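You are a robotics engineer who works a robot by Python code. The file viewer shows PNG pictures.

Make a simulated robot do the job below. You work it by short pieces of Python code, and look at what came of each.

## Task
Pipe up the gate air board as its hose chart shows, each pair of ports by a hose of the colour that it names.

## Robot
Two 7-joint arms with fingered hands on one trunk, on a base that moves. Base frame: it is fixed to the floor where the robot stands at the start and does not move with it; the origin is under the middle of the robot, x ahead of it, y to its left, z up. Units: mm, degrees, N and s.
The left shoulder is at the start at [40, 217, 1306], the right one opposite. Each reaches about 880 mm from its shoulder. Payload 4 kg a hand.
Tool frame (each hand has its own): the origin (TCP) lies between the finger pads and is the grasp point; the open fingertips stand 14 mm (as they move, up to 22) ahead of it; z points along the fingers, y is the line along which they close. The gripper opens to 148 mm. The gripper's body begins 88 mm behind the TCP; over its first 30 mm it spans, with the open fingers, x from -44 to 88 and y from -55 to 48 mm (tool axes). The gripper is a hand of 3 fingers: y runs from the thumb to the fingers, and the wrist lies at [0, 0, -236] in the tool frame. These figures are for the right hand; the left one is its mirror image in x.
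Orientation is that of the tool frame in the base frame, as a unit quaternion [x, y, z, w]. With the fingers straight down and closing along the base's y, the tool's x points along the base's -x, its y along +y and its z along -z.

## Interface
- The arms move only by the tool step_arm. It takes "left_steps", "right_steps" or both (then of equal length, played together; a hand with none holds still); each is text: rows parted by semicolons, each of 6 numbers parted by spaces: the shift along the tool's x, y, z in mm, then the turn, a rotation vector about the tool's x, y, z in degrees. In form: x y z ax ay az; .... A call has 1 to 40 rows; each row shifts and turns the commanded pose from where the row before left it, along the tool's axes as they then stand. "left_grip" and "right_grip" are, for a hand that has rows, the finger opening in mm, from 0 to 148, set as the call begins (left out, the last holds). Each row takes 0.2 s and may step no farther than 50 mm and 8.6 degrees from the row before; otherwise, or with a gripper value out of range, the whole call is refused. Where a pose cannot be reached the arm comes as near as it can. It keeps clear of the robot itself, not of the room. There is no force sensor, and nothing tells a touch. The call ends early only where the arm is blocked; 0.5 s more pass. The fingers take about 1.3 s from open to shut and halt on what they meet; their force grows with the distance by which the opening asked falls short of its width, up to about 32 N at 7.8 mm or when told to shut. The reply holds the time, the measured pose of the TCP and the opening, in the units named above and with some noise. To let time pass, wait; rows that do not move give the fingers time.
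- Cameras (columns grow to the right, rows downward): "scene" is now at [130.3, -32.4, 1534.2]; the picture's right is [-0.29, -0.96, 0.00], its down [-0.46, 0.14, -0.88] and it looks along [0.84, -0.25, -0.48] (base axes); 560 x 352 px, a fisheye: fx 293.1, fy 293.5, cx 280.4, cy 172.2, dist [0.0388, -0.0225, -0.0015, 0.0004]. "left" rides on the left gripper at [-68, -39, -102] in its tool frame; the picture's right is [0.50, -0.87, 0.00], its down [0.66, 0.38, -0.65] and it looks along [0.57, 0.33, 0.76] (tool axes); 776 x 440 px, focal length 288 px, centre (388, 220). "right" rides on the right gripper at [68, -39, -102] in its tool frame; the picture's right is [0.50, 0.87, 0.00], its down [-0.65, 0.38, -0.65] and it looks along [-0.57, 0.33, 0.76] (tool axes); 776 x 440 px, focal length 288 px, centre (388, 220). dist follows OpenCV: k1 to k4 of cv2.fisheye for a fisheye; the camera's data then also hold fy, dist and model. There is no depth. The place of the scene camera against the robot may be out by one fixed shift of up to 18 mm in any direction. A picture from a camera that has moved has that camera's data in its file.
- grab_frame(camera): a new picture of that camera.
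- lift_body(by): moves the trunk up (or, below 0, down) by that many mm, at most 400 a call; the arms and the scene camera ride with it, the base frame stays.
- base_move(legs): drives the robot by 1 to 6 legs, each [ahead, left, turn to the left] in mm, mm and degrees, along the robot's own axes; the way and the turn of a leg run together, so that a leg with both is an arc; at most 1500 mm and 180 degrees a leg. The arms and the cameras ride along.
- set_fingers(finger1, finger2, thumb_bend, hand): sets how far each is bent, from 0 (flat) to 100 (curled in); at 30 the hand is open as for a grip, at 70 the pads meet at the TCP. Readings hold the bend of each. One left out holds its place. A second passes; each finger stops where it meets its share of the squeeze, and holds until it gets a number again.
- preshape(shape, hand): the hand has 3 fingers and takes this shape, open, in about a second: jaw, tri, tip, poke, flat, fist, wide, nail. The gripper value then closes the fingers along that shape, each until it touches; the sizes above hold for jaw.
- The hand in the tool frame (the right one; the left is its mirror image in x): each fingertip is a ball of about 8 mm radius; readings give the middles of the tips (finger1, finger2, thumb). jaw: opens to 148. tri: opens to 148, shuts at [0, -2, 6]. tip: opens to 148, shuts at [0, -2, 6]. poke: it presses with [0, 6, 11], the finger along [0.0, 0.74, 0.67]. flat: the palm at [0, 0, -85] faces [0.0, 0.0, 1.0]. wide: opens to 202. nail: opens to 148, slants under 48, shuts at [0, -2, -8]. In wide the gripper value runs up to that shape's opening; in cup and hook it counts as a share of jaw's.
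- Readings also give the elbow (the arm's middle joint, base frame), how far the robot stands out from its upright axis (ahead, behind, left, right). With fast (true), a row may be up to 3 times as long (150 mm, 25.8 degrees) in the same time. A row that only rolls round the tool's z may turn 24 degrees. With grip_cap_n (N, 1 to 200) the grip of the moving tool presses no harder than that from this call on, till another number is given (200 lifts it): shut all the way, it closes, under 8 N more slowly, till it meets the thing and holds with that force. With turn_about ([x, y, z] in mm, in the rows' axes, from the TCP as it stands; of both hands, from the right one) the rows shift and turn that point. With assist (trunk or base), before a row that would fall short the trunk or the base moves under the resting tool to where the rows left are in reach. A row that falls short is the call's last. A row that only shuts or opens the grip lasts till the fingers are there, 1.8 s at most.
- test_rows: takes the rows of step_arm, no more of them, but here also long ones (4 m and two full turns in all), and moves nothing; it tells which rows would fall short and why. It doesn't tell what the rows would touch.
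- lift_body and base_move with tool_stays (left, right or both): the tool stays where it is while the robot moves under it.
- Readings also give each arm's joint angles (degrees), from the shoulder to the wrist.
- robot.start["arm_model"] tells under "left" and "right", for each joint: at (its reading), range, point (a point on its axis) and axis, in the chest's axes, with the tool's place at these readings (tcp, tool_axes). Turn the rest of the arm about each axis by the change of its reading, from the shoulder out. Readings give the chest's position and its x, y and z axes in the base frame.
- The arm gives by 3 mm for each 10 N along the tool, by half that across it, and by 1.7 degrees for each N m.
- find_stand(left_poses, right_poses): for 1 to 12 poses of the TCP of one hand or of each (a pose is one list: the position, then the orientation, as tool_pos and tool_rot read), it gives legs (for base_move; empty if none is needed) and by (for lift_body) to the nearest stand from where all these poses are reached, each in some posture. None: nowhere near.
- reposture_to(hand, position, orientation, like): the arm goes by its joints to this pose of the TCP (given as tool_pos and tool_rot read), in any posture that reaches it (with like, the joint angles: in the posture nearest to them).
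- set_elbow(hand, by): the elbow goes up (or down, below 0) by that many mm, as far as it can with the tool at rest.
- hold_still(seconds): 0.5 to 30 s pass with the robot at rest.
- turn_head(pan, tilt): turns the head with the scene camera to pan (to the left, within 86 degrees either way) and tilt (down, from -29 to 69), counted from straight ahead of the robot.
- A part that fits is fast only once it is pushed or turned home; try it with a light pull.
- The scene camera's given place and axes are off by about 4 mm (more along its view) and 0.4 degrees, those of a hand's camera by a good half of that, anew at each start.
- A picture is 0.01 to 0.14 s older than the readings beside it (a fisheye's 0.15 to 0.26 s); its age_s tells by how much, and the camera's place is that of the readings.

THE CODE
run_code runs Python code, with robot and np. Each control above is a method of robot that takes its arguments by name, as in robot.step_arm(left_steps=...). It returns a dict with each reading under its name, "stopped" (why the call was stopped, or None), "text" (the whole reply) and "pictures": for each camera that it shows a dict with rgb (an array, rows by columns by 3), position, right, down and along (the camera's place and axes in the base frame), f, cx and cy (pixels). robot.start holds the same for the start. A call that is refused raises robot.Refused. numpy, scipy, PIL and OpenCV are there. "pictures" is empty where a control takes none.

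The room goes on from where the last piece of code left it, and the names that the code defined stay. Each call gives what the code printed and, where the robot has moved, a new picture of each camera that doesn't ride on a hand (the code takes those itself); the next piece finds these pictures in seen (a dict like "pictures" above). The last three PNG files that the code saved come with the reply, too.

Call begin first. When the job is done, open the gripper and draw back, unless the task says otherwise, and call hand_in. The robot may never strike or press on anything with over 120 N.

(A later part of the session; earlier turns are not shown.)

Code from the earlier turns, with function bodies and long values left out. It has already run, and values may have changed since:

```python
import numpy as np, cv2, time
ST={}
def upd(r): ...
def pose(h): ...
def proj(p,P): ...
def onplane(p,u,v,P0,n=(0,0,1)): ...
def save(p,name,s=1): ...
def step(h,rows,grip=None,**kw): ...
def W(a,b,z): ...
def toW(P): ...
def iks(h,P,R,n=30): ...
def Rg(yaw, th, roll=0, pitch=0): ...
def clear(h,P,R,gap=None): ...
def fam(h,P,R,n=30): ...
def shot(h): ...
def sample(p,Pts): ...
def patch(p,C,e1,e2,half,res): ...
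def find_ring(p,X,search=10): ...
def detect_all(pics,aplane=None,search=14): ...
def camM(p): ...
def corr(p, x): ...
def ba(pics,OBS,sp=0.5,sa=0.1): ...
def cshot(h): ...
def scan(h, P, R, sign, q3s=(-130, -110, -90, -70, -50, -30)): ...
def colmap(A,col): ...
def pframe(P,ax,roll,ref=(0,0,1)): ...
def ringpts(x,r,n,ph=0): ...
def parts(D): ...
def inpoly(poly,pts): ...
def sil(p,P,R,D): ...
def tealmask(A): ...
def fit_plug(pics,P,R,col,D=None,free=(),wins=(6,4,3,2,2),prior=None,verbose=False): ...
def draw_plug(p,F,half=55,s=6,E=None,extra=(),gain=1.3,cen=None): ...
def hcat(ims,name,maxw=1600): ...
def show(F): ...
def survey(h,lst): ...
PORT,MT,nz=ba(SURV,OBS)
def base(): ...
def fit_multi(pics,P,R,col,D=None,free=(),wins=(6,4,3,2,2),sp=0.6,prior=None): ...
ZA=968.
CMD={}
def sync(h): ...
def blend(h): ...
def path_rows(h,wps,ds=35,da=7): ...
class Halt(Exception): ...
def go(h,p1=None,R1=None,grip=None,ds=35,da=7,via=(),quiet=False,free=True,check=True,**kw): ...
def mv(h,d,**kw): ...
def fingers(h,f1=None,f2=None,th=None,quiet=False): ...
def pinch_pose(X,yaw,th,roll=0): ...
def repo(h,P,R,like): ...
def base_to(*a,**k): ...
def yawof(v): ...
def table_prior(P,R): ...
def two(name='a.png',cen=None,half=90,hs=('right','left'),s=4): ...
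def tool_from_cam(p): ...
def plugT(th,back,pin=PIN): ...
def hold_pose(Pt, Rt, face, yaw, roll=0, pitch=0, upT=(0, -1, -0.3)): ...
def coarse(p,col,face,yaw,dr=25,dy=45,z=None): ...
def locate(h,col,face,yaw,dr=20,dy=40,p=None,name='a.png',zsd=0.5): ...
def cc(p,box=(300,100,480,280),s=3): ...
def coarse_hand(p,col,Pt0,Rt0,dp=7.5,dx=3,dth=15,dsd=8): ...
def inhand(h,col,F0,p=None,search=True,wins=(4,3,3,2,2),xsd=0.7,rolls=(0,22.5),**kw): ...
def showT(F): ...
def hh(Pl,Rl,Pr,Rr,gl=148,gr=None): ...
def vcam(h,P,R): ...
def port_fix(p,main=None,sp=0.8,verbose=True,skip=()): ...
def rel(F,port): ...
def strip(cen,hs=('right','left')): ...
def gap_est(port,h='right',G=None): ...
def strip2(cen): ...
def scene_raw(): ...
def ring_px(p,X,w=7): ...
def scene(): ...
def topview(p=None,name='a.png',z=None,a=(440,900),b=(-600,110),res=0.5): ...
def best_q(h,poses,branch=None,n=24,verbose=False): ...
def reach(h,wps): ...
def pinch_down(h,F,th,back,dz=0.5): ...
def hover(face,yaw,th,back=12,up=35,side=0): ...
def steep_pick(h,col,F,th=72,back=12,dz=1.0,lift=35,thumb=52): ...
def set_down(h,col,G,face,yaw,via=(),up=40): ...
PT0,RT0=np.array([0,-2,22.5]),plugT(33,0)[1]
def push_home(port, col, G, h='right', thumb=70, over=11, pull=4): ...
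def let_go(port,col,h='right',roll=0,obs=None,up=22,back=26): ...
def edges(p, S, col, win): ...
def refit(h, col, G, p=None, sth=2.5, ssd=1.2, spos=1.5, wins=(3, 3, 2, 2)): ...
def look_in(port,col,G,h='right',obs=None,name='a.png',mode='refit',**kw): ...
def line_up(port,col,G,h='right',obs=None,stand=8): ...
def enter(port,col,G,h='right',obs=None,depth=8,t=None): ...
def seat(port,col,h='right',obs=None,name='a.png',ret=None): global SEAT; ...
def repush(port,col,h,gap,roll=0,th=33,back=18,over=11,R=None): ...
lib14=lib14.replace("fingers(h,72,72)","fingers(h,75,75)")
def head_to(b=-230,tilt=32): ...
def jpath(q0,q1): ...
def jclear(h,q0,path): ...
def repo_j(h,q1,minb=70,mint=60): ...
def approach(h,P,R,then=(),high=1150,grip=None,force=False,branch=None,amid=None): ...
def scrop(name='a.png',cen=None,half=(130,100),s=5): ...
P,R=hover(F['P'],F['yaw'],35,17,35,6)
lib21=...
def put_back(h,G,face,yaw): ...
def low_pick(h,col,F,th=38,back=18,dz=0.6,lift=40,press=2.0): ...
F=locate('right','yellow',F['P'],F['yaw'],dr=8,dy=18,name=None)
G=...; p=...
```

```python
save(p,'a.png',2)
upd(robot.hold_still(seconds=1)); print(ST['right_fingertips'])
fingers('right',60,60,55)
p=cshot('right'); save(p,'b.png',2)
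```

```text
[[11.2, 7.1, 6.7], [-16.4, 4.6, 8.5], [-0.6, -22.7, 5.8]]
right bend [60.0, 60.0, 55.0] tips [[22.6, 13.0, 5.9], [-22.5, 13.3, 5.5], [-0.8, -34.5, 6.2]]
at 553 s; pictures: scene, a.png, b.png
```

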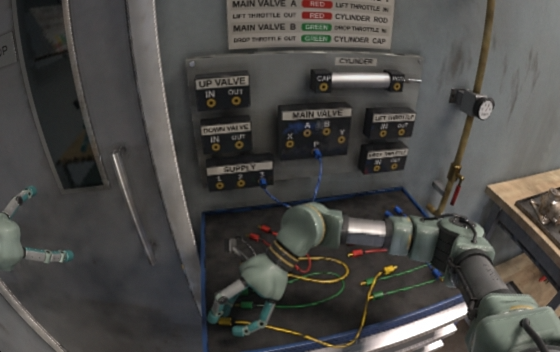

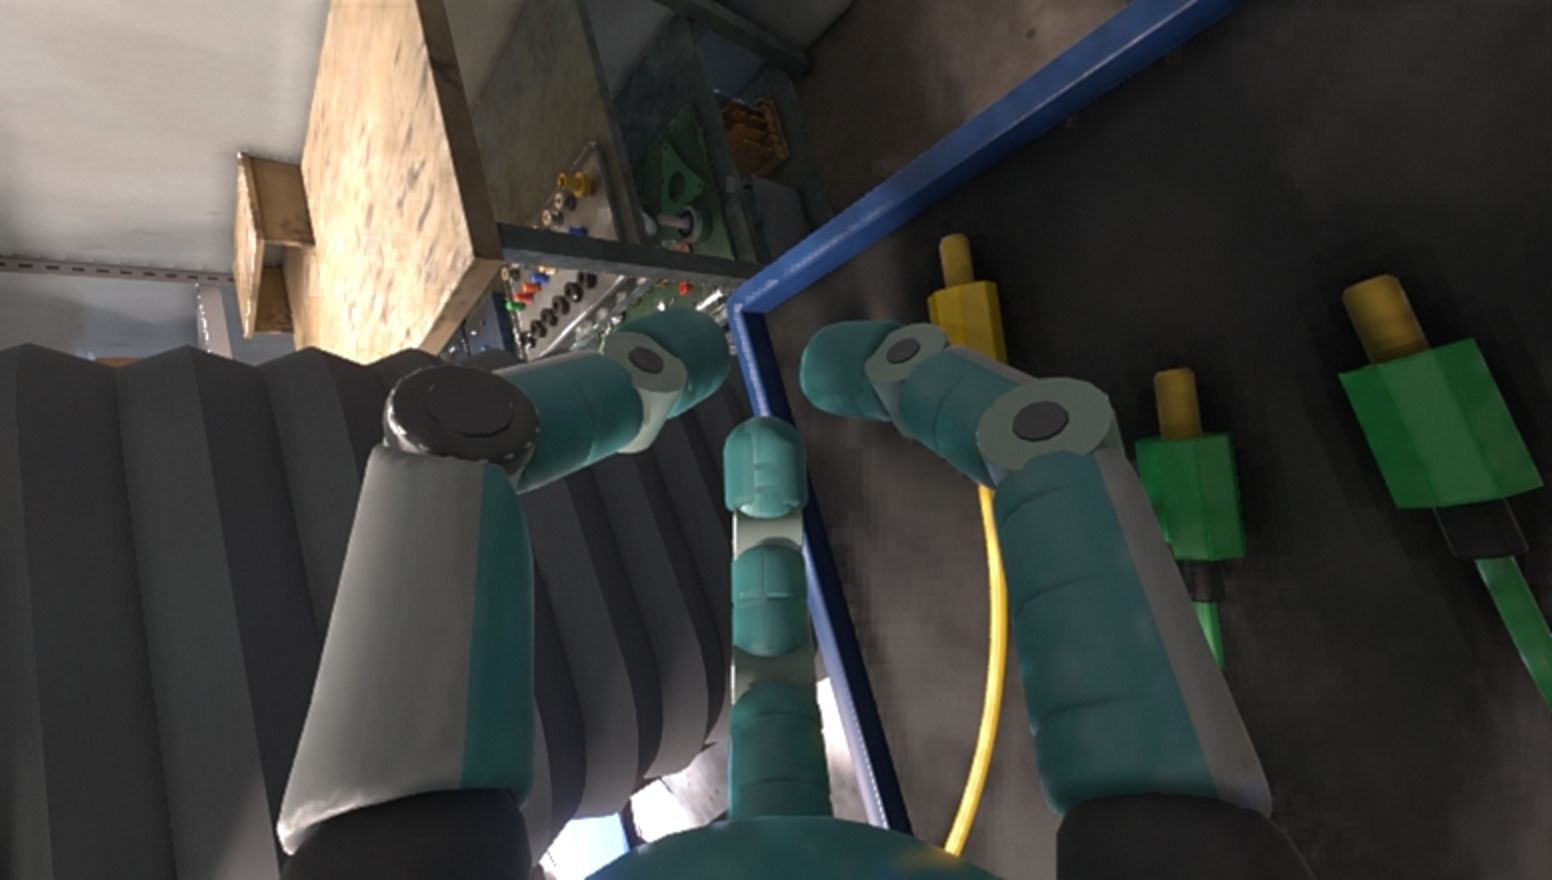

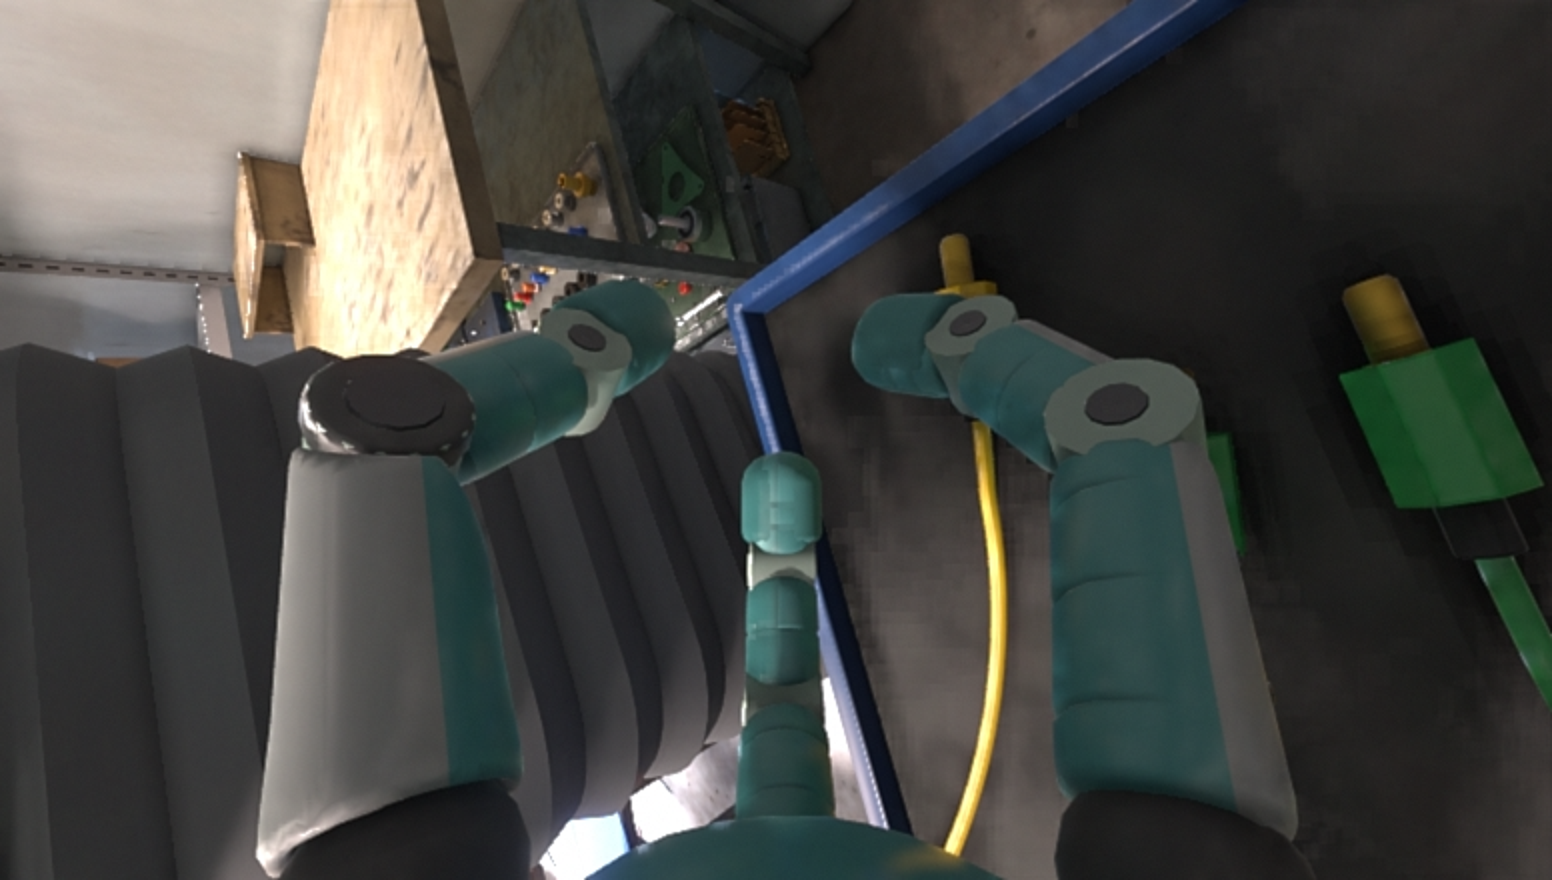

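```python
lib21=lib21.replace("""    fingers(h,65,65)
    mv(h,(0,0,-press),ds=4,free=False)
    fingers(h,68,68)
    fingers(h,75,75)
    mv(h,(0,0,lift),ds=9,quiet=True)""","""    fingers(h,64,64)
    mv(h,(0,0,-press),ds=4,free=False,quiet=True)
    fingers(h,65.5,65.5)
    mv(h,(0,0,6),ds=3,free=False,quiet=True)
    fingers(h,74,74)
    mv(h,(0,0,lift-6),ds=9,quiet=True)"""); exec(lib21); open('lib21.py','w').write(lib21)
face=onplane(p,958/2,288/2,ZA); print(toW(face))
P,R=hover(face,90,38,17,30,-8)
go('right',P,R)
F=locate('right','yellow',face,90,dr=10,dy=24,name='a.png')
G=low_pick('right','yellow',F,lift=15)
```

```text
[544.52  54.15 968.  ]
right at [ 551.88   40.17 1010.1 ] err [-0.64  0.67 -0.66] [-0.33  0.31 -0.05] q [  58.   46.  -74.  114. -108.   50.  -37.] elb [ 444. -405. 1161.]
score 1.57 face [545.65  53.87 968.05] yaw 79.8 pitch -0.0 n 73 30 med 0.08 inl 1.00 sd [0.11 0.09 0.16 1.12 0.43 0.3 ]
score 1.46 face [545.08  53.55 968.07] yaw 79.6 pitch 0.1 n 66 28 med 0.11 inl 1.00 sd [0.1  0.11 0.15 1.59 0.38 0.29]
right at [541.8   37.15 981.2 ] err [-0.71 -1.28 -0.16] [ 0.11 -0.    0.14] q [  51.   47.  -74.  120. -130.   46.  -13.] elb [ 426. -414. 1138.]
right bend [64.0, 64.0, 56.0] tips [[16.3, 10.3, 5.2], [-15.8, 9.0, 6.2], [-0.2, -34.0, 6.3]]
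right bend [65.0, 65.0, 56.0] tips [[14.9, 8.9, 4.6], [-15.5, 9.9, 4.3], [-0.2, -34.0, 6.3]]
right bend [69.0, 69.0, 56.0] tips [[10.8, 1.0, 6.7], [-10.1, 0.5, 4.5], [-0.2, -34.0, 6.3]]
   in tool: face [ 0.4  -1.89 21.06] tip [  0.82 -11.62  31.12] theta 44.1 side 1.7 pinch [-12.94  -0.17   8.86] n 60 32 med 0.21 sd [0.22 0.2  0.3  3.94 0.65 0.54]
at 566 s; pictures: scene, a.png, b.png
```

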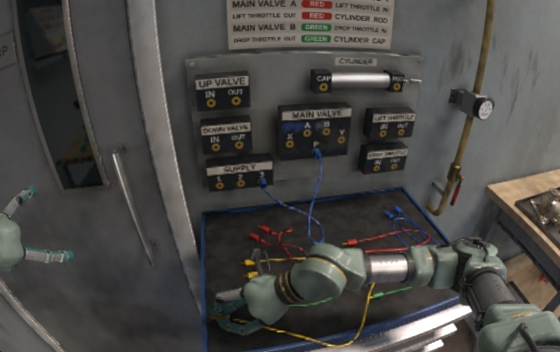

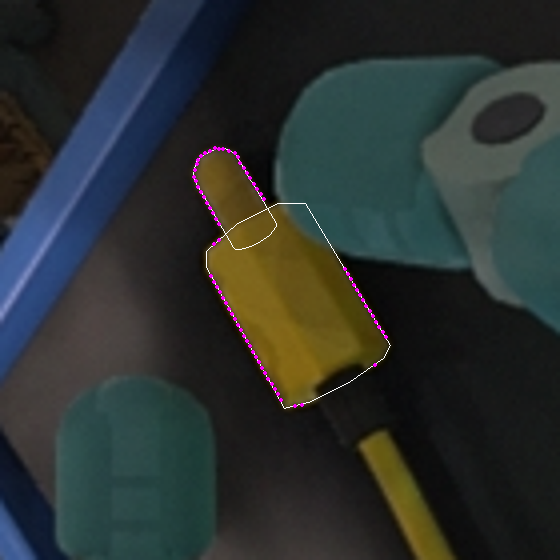

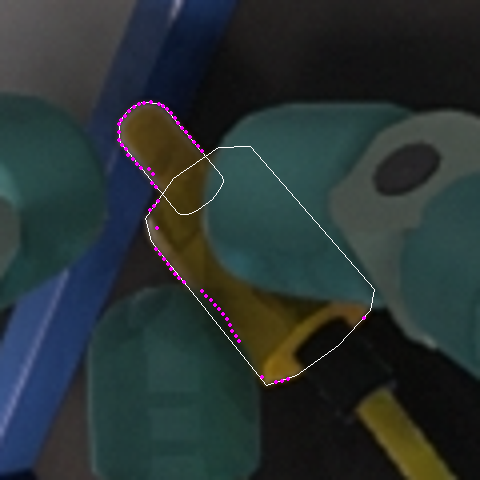

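```python
lib21=lib21.replace("fingers(h,65.5,65.5)\n    mv(h,(0,0,6),ds=3,free=False,quiet=True)","fingers(h,67,67)\n    mv(h,(0,0,4),ds=3,free=False,quiet=True)").replace("lift-6","lift-4"); exec(lib21); open('lib21.py','w').write(lib21)
put_back('right',G,F['P'],F['yaw'])
F=locate('right','yellow',F['P'],F['yaw'],dr=10,dy=24,name=None)
G=low_pick('right','yellow',F,lift=15)
```

```text
score 1.53 face [544.67  51.61 967.93] yaw 79.7 pitch -0.2 n 66 31 med 0.07 inl 1.00 sd [0.11 0.1  0.16 1.68 0.4  0.31]
score 1.48 face [544.69  53.39 968.  ] yaw 79.4 pitch 0.1 n 66 28 med 0.08 inl 1.00 sd [0.1  0.11 0.15 1.61 0.37 0.29]
right at [543.33  37.12 981.7 ] err [ 1.36 -0.23  0.34] [-0.11  0.2   0.  ] q [  50.   47.  -73.  121. -130.   46.  -13.] elb [ 425. -416. 1135.]
right bend [64.0, 64.0, 56.0] tips [[17.2, 9.7, 6.7], [-16.3, 8.4, 5.3], [0.0, -33.7, 6.1]]
right bend [61.0, 70.0, 56.0] tips [[21.2, 10.0, 6.9], [-4.9, 7.2, 3.3], [0.0, -33.3, 5.6]]
right bend [70.0, 77.0, 56.0] tips [[7.6, 3.1, 6.4], [1.6, -7.4, -3.4], [0.0, -33.3, 5.6]]
   no fit
Traceback (most recent call last):
  File "code87", line 5, in <module>
    G=low_pick('right','yellow',F,lift=15)
Halt: no in-hand fit
at 582 s; pictures: scene, b.png
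```

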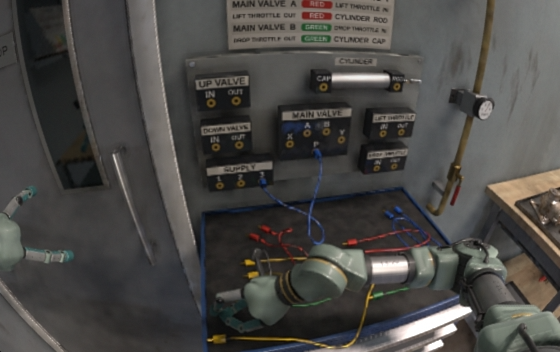

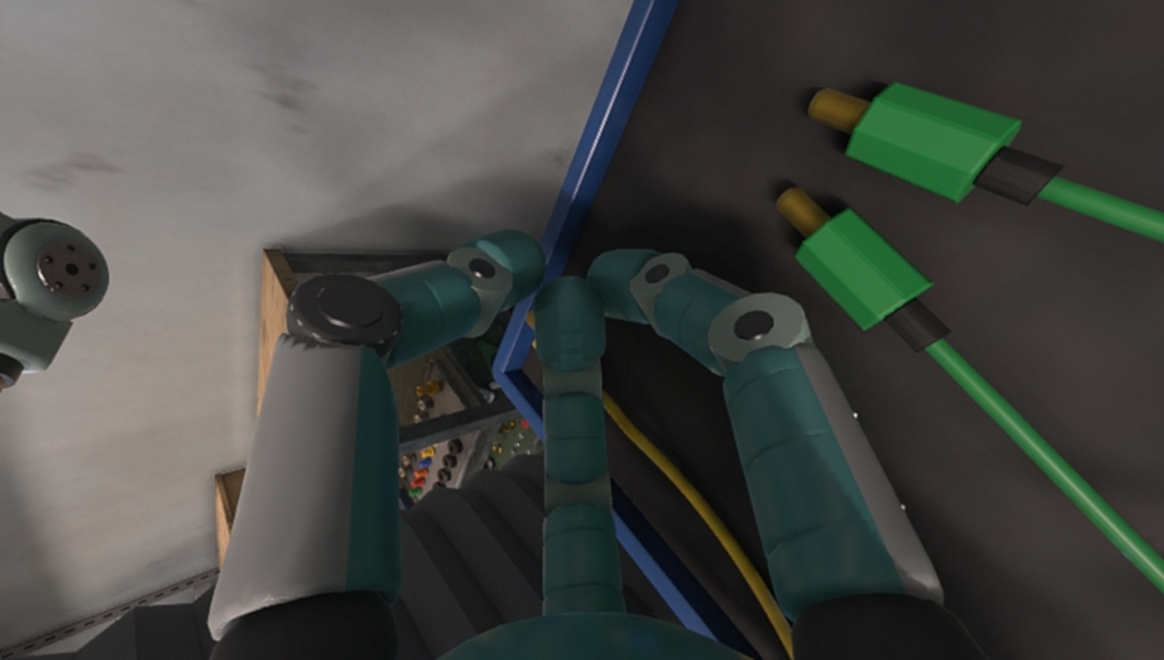

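```python
fingers('right',58,58,52)
P,R=hover(W(495,50,ZA),85,72,12,40,6)
go('right',P,R,via=[(CMD['right'][0]+[0,0,30],None)])
F=locate('right','yellow',W(495,55,ZA),85,dr=25,dy=40,name='a.png')
save(F['pic'],'b.png',1.5)
```

```text
right bend [57.0, 57.0, 52.0] tips [[26.9, 15.6, 6.1], [-27.6, 15.5, 6.3], [0.0, -41.5, 6.2]]
right at [ 488.3    47.61 1016.8 ] err [-0.47 -0.01 -0.46] [-0.01  0.04 -0.23] q [  78.   30.  -87.  125. -134.   91.   -6.] elb [ 520. -301. 1232.]
score 1.55 face [503.17  70.34 967.98] yaw 87.5 pitch -0.4 n 97 38 med 0.07 inl 0.86 sd [0.07 0.07 0.16 1.6  0.45 0.2 ]
at 586 s; pictures: scene, a.png, b.png
```

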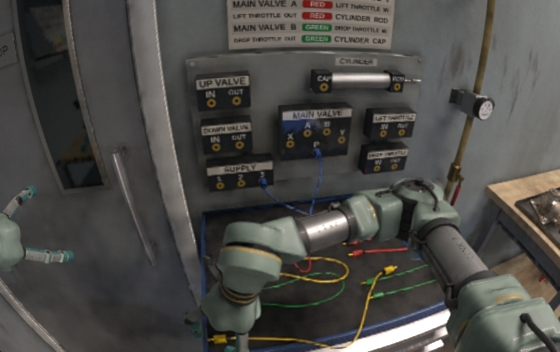

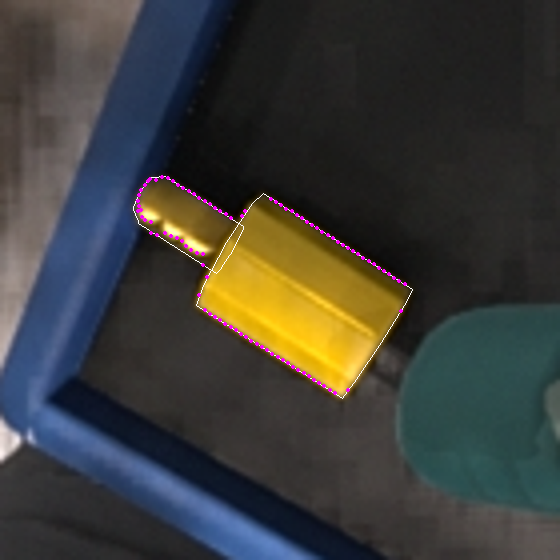

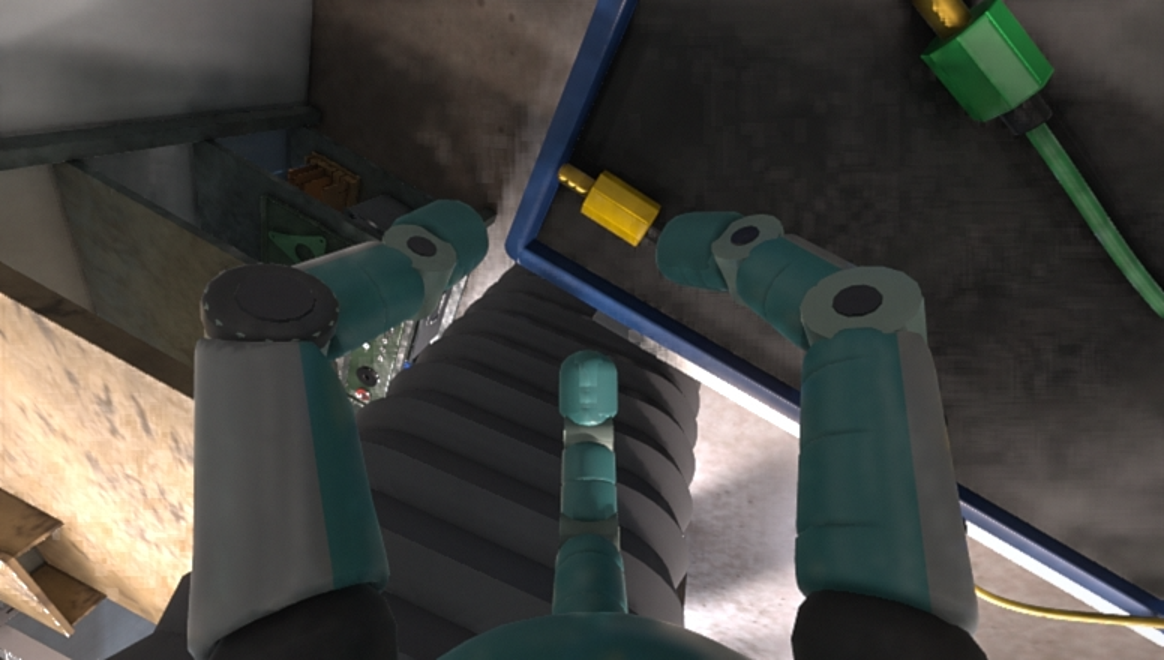

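```python
lib14=lib14.replace("fingers(h,75,75)","fingers(h,73,73)"); exec(lib14); open('lib14.py','w').write(lib14)
G=steep_pick('right','yellow',F,62,15,dz=1.8)
go('right',W(560,-150,1400),Rg(60,45),via=[(W(540,-30,1150),None)],ds=25)
go('right',W(560,-100,1510),Rg(50,35),ds=15)
go('right',W(550,20,1520),Rg(45,35),ds=12)
upd(robot.hold_still(seconds=1.5))
scrop('a.png',cen=W(650,-100,1100),half=(150,130),s=4)
```

```text
right at [503.34  63.97 981.  ] err [0.51 1.29 0.5 ] [ 0.08 -0.17 -0.15] q [  68.   33.  -85.  122. -136.   77.  -11.] elb [ 499. -327. 1184.]
right bend [70.0, 63.0, 52.0] tips [[8.0, 2.3, 4.6], [-18.2, 8.1, 8.4], [0.0, -41.5, 6.2]]
   in tool: face [-4.46 -0.91 15.78] tip [ -6.68 -12.23  23.71] theta 55.0 side -9.1 pinch [-10.06   1.36   4.61] n 47 36 med 0.25 sd [0.2  0.06 0.31 6.67 0.78 0.4 ]
right at [ 560.98 -151.08 1398.8 ] err [ 0.98 -1.08 -1.2 ] [-0.17  0.02  0.36] q [110.  63. -58. 113. -99. 103. -21.] elb [ 398. -485. 1382.]
right at [ 558.78  -99.31 1510.6 ] err [-1.22  0.69  0.6 ] [-0.1  -0.03  0.  ] q [ 121.   52.  -56.  108. -108.  105.   -3.] elb [ 419. -439. 1442.]
right at [ 551.06   20.49 1520.  ] err [ 1.06  0.49 -0.  ] [ 0.18 -0.09  0.22] q [ 125.   34.  -61.  108. -119.  104.   16.] elb [ 450. -344. 1494.]
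at 607 s; pictures: scene, b.png, a.png
```

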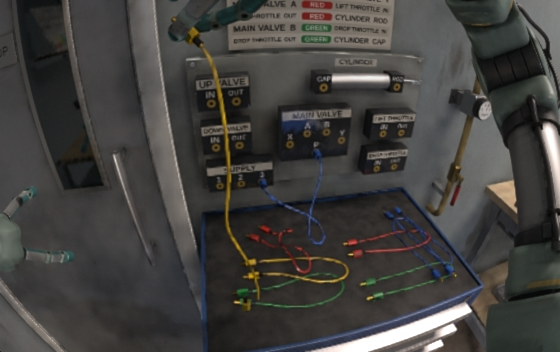

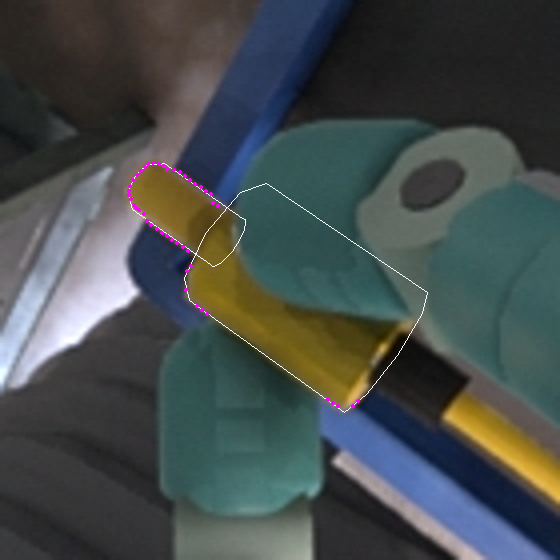

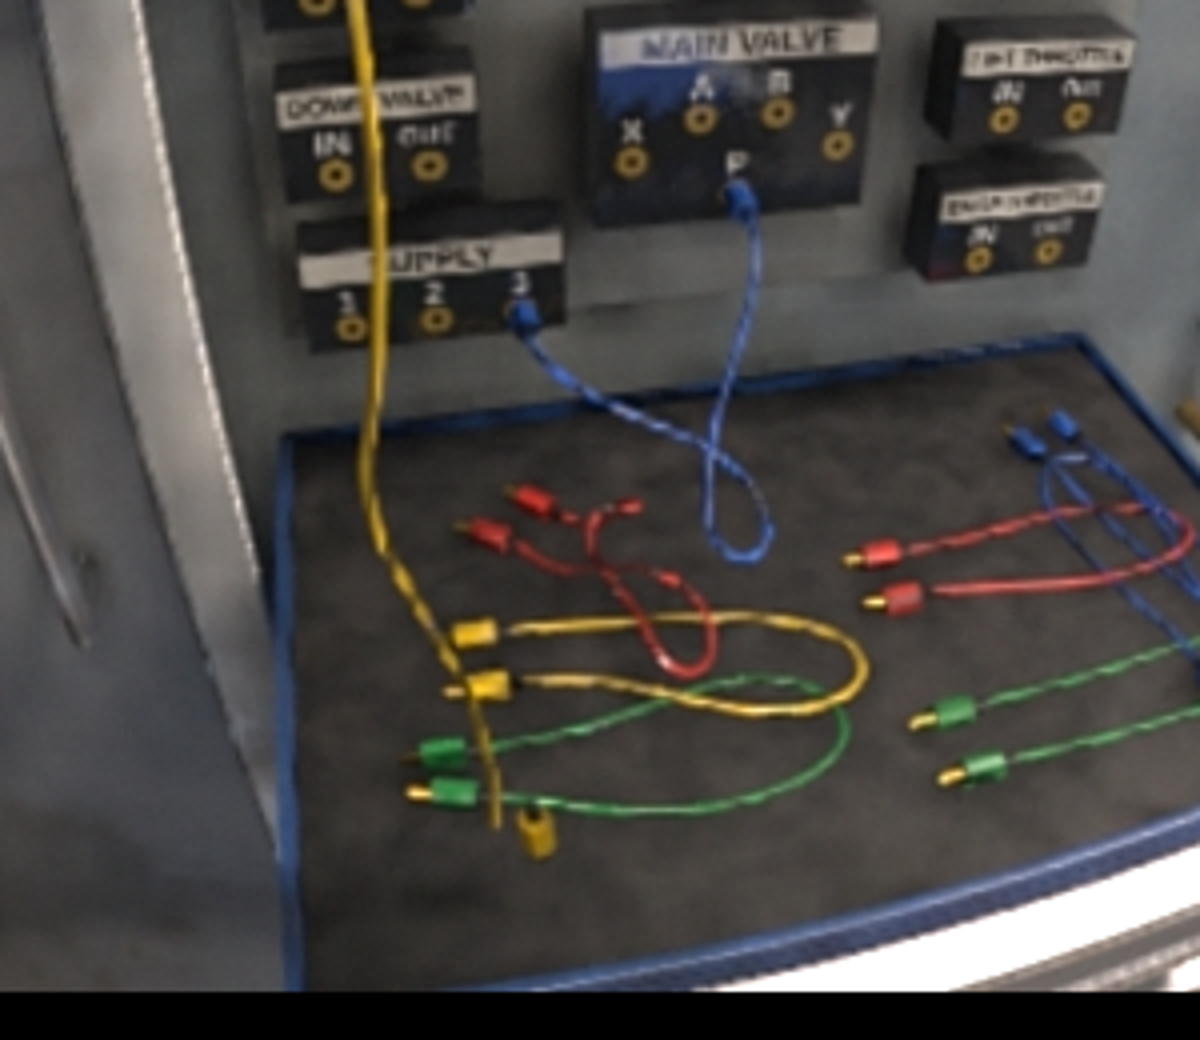

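```python
upd(robot.hold_still(seconds=4))
scrop('a.png',cen=W(560,-20,1020),half=(60,60),s=8)
p,G=inhand('right','yellow',(G['Pt'],G['Rt']),dp=4,dth=25); showT(G); draw_plug(p,G,70,4,G['E'][0]).save('b.png')
```

```text
in tool: face [-4.6  -2.55 15.27] tip [ -7.13 -15.74  19.24] theta 73.2 side -10.4 pinch [-9.53  3.2   5.93] n 54 40 med 0.10 sd [0.07 0.3  0.26 1.09 0.25 0.73]
at 617 s; pictures: scene, a.png, b.png
```

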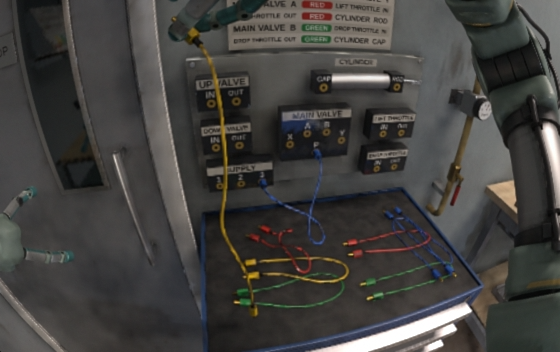

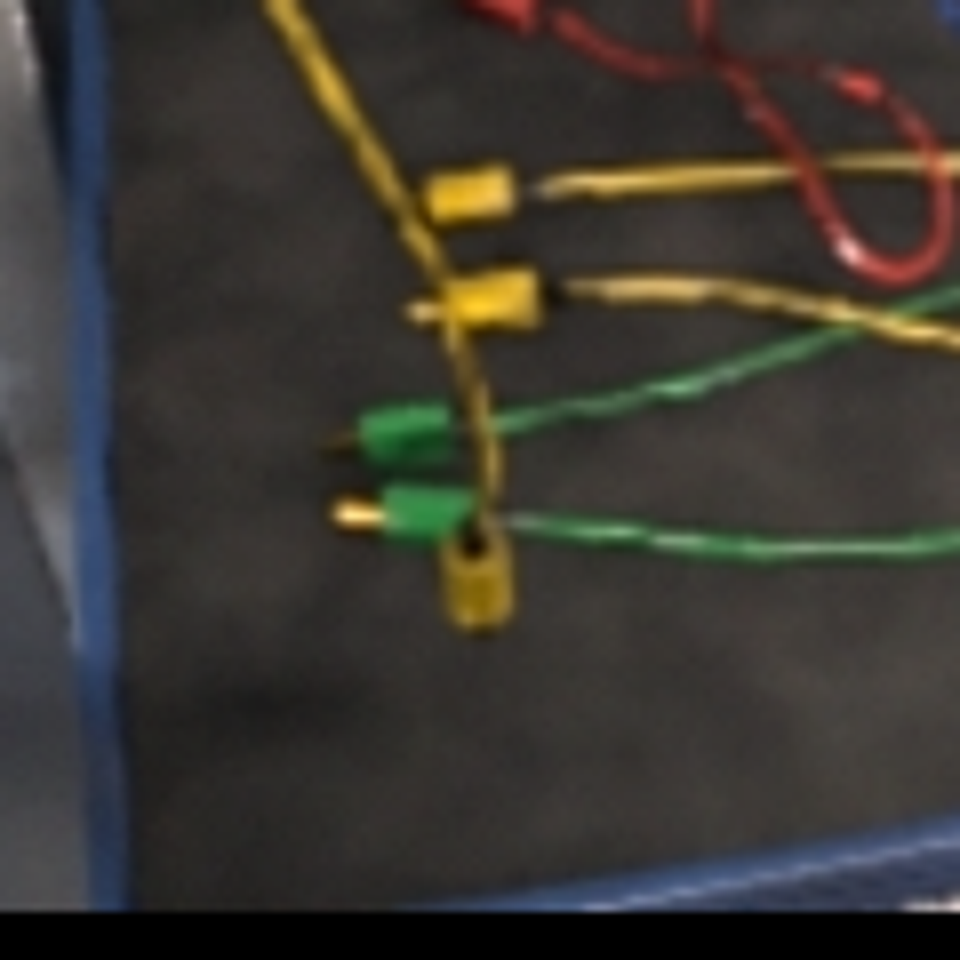

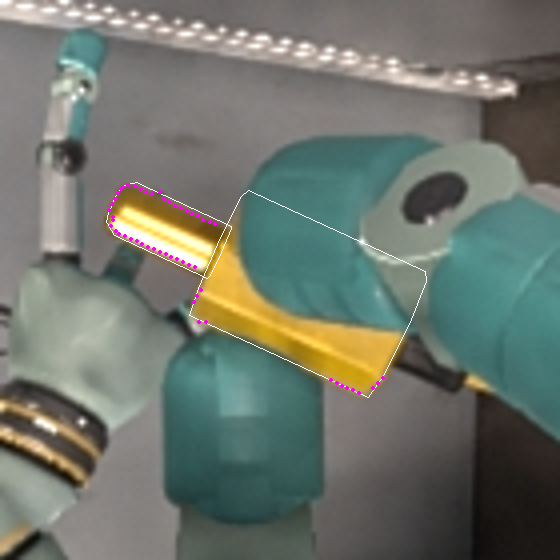

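```python
Pd,Rd=hold_pose(G['Pt'],G['Rt'],W(790,-335,ZA+1.5),0,upT=(0,-0.3,-1))
print(clear('right',Pd,Rd),toW(Pd))
via=[(W(555,10,1460),Rg(40,40)),(W(620,-130,1380),Rg(25,50)),(W(700,-260,1220),Rg(10,60)),(W(760,-330,1070),Rd)]
print(reach('right',via+[(Pd,Rd)]))
```

```text
{'board': 10.2, 'table': 6.6} [ 782.44 -338.3   983.38]
every row is in reach
right fingertips at the last pose, as now bent (base frame): [[837.0, -172.0, 978.0], [832.0, -148.0, 974.0], [878.0, -162.0, 990.0]]
at 617 s; pictures: scene
```

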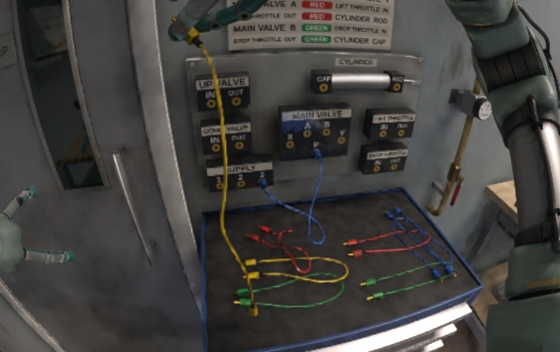

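```python
set_down('right','yellow',G,W(790,-335,ZA),0,via=via)
P,R=hover(W(790,-335,ZA),-15,40,17,35,-5)
go('right',P,R)
F=locate('right','yellow',W(790,-335,ZA),-15,dy=60,name='b.png')
save(F['pic'],'a.png',1.5)
```

```text
right at [ 783.39 -339.06 1024.5 ] err [ 0.96 -0.77  1.12] [ 0.03 -0.27  0.21] q [  82.   54.  -85.   74. -131.   88.   16.] elb [ 454. -439. 1271.]
   in tool: face [-4.19 -3.01 14.64] tip [ -6.65 -16.3   18.31] theta 74.6 side -10.1 pinch [-8.75  2.07  5.64] n 56 42 med 0.12 sd [0.06 0.22 0.35 2.9  0.92 0.44]
Traceback (most recent call last):
  File "code92", line 4, in <module>
    go('right',P,R)
    ~~^^^^^^^^^^^^^
Halt: right hand would fall short: row 5 (row 5: joint 5 at its end (1 is at the shoulder); short by 1.0 mm and 3.0 degrees; another posture of the arm reaches the last pose; with assist the robot looks for a place from which the rows are in reach)
right fingertips at the last pose, as now bent (base frame): [[824.0, -186.0, 1004.0], [826.0, -140.0, 1002.0], [860.0, -165.0, 1044.0]]
at 629 s; pictures: scene
```

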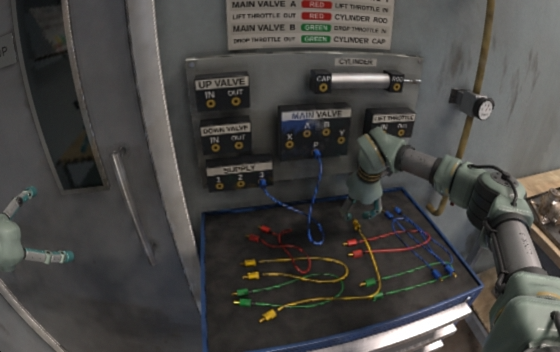

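```python
F=locate('right','yellow',W(790,-335,ZA),5,dy=60,name='b.png')
print(reach('right',[hover(F['P'],F['yaw'],40,17,35)]))
topview();
```

```text
score 1.29 face [ 789.95 -344.4   967.91] yaw -2.6 pitch -0.0 n 75 36 med 0.12 inl 0.76 sd [0.1  0.08 0.16 1.94 0.47 0.32]
every row is in reach
right fingertips at the last pose, as now bent (base frame): [[831.0, -194.0, 1004.0], [824.0, -149.0, 1002.0], [862.0, -165.0, 1044.0]]
at 630 s; pictures: scene, b.png, a.png
```

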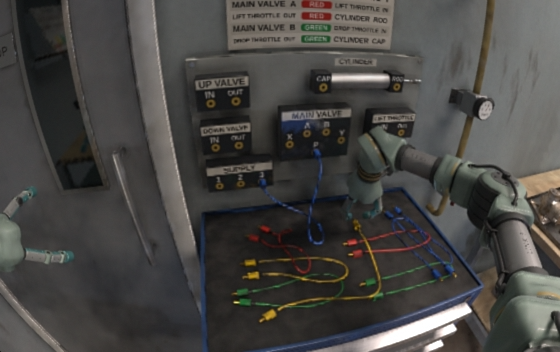

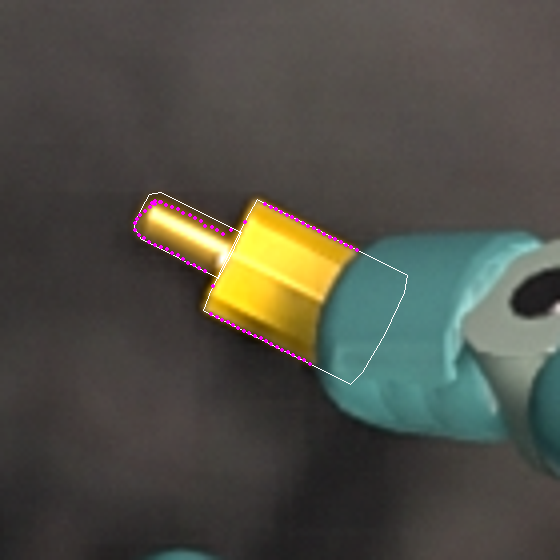

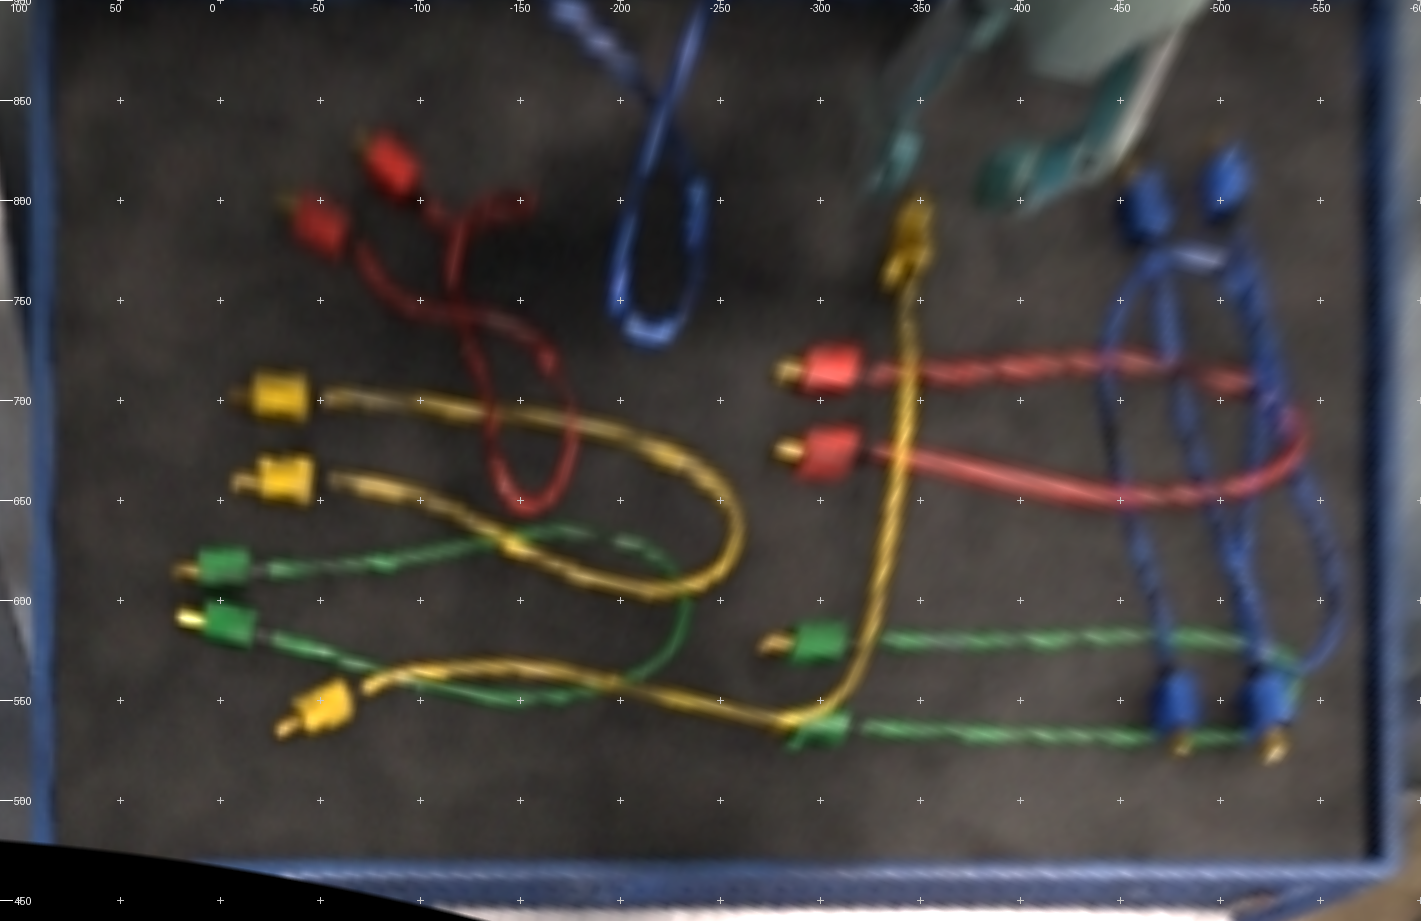

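```python
P,R=hover(F['P'],F['yaw'],40,17,35,-5)
approach('right',P,R,then=[hold_pose(PT0,RT0,PORT['X'],0,10)],force=True,branch=-1,grip=40)
F=locate('right','yellow',F['P'],F['yaw'],dr=8,dy=12,name=None)
def pregrasp(h,col,F,th=40,back=18,bend=63,target=0.8):
    fingers(h,bend,bend,57,quiet=True)
    P,R=pinch_down(h,F,th,back,0)
    go(h,P+[0,0,5],R,ds=10,quiet=True,via=[(P+[0,0,16],R)])
    y=np.mean([t[1] for t in ST[h+'_fingertips'][:2]])
    p,G=inhand(h,col,plugT(th,back,np.array([0,11.5,6.])+5*Rg(0,th).T@[0,0,-1]),dp=2.5,dx=2,dth=0,dsd=0,xsd=0); showT(G)
    return p,G
p,G=pregrasp('right','yellow',F)
draw_plug(p,G,60,4,G['E'][0]).save('a.png'); print(ST['right_fingertips'])
```

```text
repost: every row is in reach
right fingertips at the last pose, as now bent (base frame): [[846.0, -1.0, 1199.0], [837.0, 44.0, 1206.0], [872.0, 20
right at [ 659.49 -337.9  1199.3 ] err [-0.51 -0.16 -0.7 ] [ 0.06  0.14 -0.02] q [ 106.   67.  -87.  102. -134.  120.   13.] elb [ 388. -498. 1352.]
    40 [ 75.  89. -63. 137.  81. -88. -90.]
    -4 [ -2.  95.  10. 137.  77. -81. -89.]
    -4 [-12. 145. -22. 137.  16. -34. -29.]
    -10 [ 100.  -17.   88.  137.   -8. -125.  120.]
  too close {'board': 62.8, 'table': 213.1}
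Traceback (most recent call last):
  File "code94", line 3, in <module>
    approach('right',P,R,then=[hold_pose(PT0,RT0,PORT['X'],0,10)],force=True,branch=-1,grip=40)
    ~~~~~~~~^^^^^^^^^^^^^^^^^^^^^^^^^^^^^^^^^^^^^^^^^^^^^^^^^^^^^^^^^^^^^^^^^^^^^^^^^^^^^^^^^^^
Halt: no posture
at 632 s; pictures: scene
```

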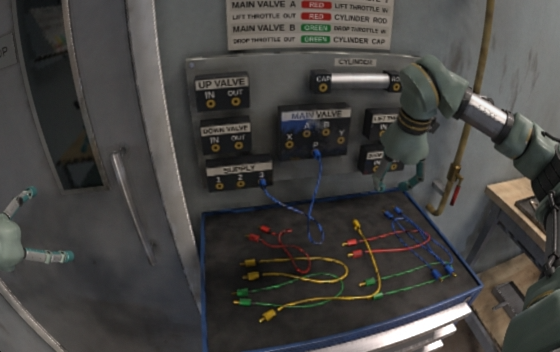

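```python
go('right',W(610,-350,1200),Rg(10,45))
approach('right',P,R,then=[hold_pose(PT0,RT0,PORT['X'],0,10)],force=True,branch=-1,grip=40)
F=locate('right','yellow',F['P'],F['yaw'],dr=8,dy=12,name=None)
def pregrasp(h,col,F,th=40,back=18,bend=63):
    fingers(h,bend,bend,57,quiet=True)
    P,R=pinch_down(h,F,th,back,0)
    go(h,P+[0,0,5],R,ds=10,quiet=True,via=[(P+[0,0,16],R)])
    p,G=inhand(h,col,plugT(th,back,np.array([0,11.5,6.])+5*Rg(0,th).T@[0,0,-1]),dp=2.5,dx=2,dth=0,dsd=0,xsd=0); showT(G)
    return p,G
p,G=pregrasp('right','yellow',F)
draw_plug(p,G,60,4,G['E'][0]).save('a.png'); print(ST['right_fingertips'])
```

```text
right at [ 609.72 -350.67 1200.5 ] err [-0.28 -0.67  0.5 ] [ 0.01 -0.03  0.03] q [  96.   93.  -81.  132. -132.   79.   20.] elb [ 241. -566. 1306.]
  repost: every row is in reach
right fingertips at the last pose, as now bent (base frame): [[845.0, -1.0, 1198.0], [836.0, 44.0, 1206.0], [872.0, 20
    40 [ 75.  88. -63. 136.  80. -88. -90.]
    -4 [ -1.  99.   6. 136.  75. -76. -87.]
    -4 [-13. 145. -21. 136.  16. -34. -29.]
    -10 [121. -14. 110. 136. -26. -96.  90.]
  joint path 5 {'board': 182.0, 'table': 212.6}
  now [55.7, 88.9, -43.0, 137.6, 81.0, -89.2, -89.5]
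right at [ 775.2  -348.94 1015.7 ] err [-0.34 -0.18  0.03] [ 0.21  0.12 -0.19] q [  44.   65.  -52.  101.   49.  -64. -106.] elb [ 364. -501. 1191.]
score 1.48 face [ 787.78 -343.36  967.95] yaw -2.4 pitch -0.2 n 62 25 med 0.14 inl 0.90 sd [0.14 0.11 0.16 1.55 0.49 0.32]
   in tool: face [-0.57  5.2  25.3 ] tip [-0.95 -3.25 36.46] theta 37.1 side -1.5 pinch [-18.98   0.12   7.34] n 69 27 med 0.15 sd [0.26 0.37 0.54 2.96 0.67 0.42]
[[17.3, 10.7, 5.9], [-17.4, 10.9, 5.6], [-0.3, -34.1, 5.8]]
at 653 s; pictures: scene, a.png
```

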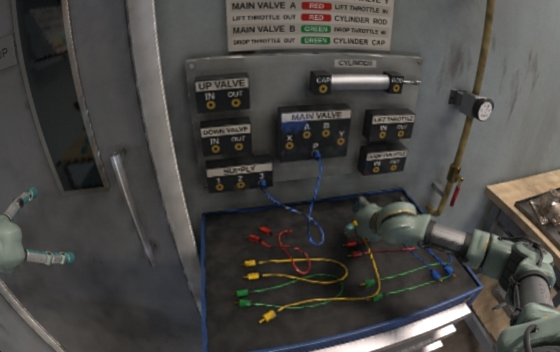

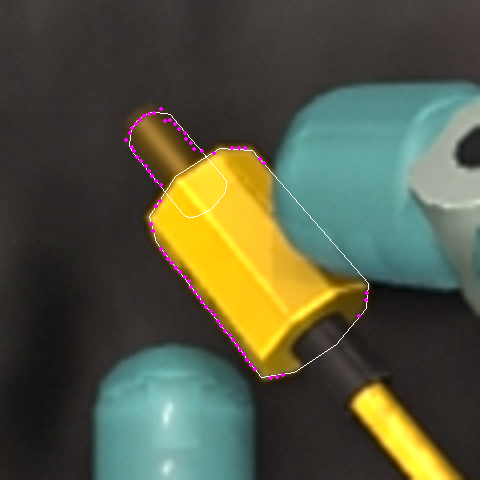

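```python
def tipshift(p0,p1):
    out=[]
    for k in(0,1):
        Pw,Rw=tool_from_cam(p0); t=p0['tips'][k]; t=t+np.array([np.sign(t[0])*9,5,-9]); c=proj(p0,Pw+Rw@t).astype(int); hf=26 if k==0 else 22
        f=lambda p:cv2.GaussianBlur(tealmask(p['rgb']).astype(np.float32),(0,0),1.0)
        A,B=f(p0),f(p1); T=A[c[1]-hf:c[1]+hf,c[0]-hf:c[0]+hf]; S=B[c[1]-hf-6:c[1]+hf+6,c[0]-hf-6:c[0]+hf+6]
        m=cv2.matchTemplate(S,T,cv2.TM_SQDIFF); m=cv2.resize(m,None,fx=10,fy=10,interpolation=cv2.INTER_CUBIC); _,_,loc,_=cv2.minMaxLoc(m)
        out+=[(loc[0]+0.5)/10-0.5-6,(loc[1]+0.5)/10-0.5-6]
    return np.array(out)
p00=p; Gk=G
for i in range(7):
    mv('right',(0,0,-1.0 if i else -3),ds=4,free=False,quiet=True)
    p,Gk=refit('right','yellow',dict(Pt=Gk['Pt']+Rg(0,40).T@[0,0,1.0 if i else 3],Rt=plugT(40,0)[1]),sth=0.5,ssd=3,spos=3)
    d=Gk['Rt'].T@(Gk['mid']-Gk['Pt'])
    print('cmd z %.1f'%CMD['right'][0][2],'read %.1f'%pose('right')[0][2],'cam %.1f'%tool_from_cam(p)[0][2],'pinch',d,'shift',tipshift(p00,p),ST['right_fingertips'][:2])
    if np.abs(tipshift(p00,p)).max()>1.2: break
```

```text
cmd z 983.1 read 983.6 cam 983.5 pinch [-18.85  -0.11   5.14] shift [ 0.25 -0.45 -0.25 -0.35] [[17.3, 10.7, 5.9], [-17.4, 10.9, 5.6]]
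cmd z 982.1 read 983.0 cam 982.0 pinch [-19.05  -0.04   3.92] shift [ 0.25 -0.45 -0.25 -0.45] [[17.3, 10.7, 5.9], [-17.4, 10.9, 5.6]]
cmd z 981.1 read 981.8 cam 981.3 pinch [-19.53   0.07   3.33] shift [ 0.25 -0.45 -0.35 -0.45] [[17.3, 10.7, 5.9], [-17.4, 10.9, 5.6]]
cmd z 980.1 read 981.3 cam 980.5 pinch [-19.24  -0.03   2.16] shift [ 0.25 -0.35 -0.35 -0.45] [[17.3, 10.7, 5.9], [-17.4, 10.9, 5.6]]
cmd z 979.1 read 981.0 cam 980.3 pinch [-18.77   0.38   2.1 ] shift [-1.45 -0.45 -0.75 -1.05] [[17.3, 10.2, 6.7], [-18.5, 10.2, 6.3]]
at 658 s; pictures: scene
```

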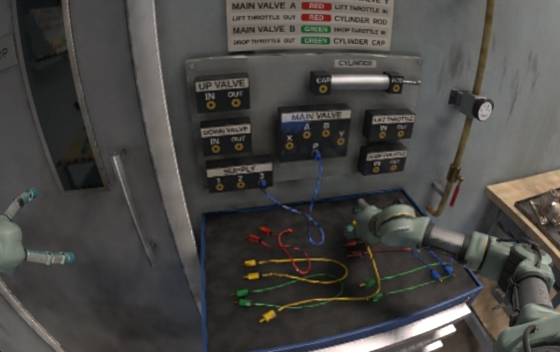

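```python
mv('right',(0.5,0,1.3),ds=4,free=False,quiet=True)
fingers('right',th=63)
step('right',[np.zeros(6)],grip=0); print(ST['right_finger_gap'],ST['right_bend'],ST['right_fingertips'])
p1=cshot('right')
mv('right',(0,0,15),ds=5,quiet=True); print(ST['right_finger_gap'],ST['right_bend'],ST['right_fingertips'])
tips=np.array(ST['right_fingertips']); mid=(tips[0]+tips[1])/2
p,G=inhand('right','yellow',plugT(38,16.5,mid+[0,2,1]),dp=5); showT(G)
_=hcat([cc(p1),cc(p)]+([draw_plug(p,G,67,4,G['E'][0])] if G else []),'a.png')
```

```text
right bend [63.0, 63.0, 62.0] tips [[18.1, 10.5, 6.0], [-18.5, 10.2, 6.3], [-0.4, -20.3, 5.9]]
8.1 [70.0, 71.0, 77.0] [[10.6, 2.3, 2.9], [-9.5, 0.4, 2.0], [0.2, 2.6, -1.0]]
0.0 [67.0, 68.0, 70.0] [[8.4, 6.3, 9.4], [-12.3, -0.7, 7.1], [-0.4, -1.8, 4.8]]
   no fit
at 666 s; pictures: scene, a.png
```

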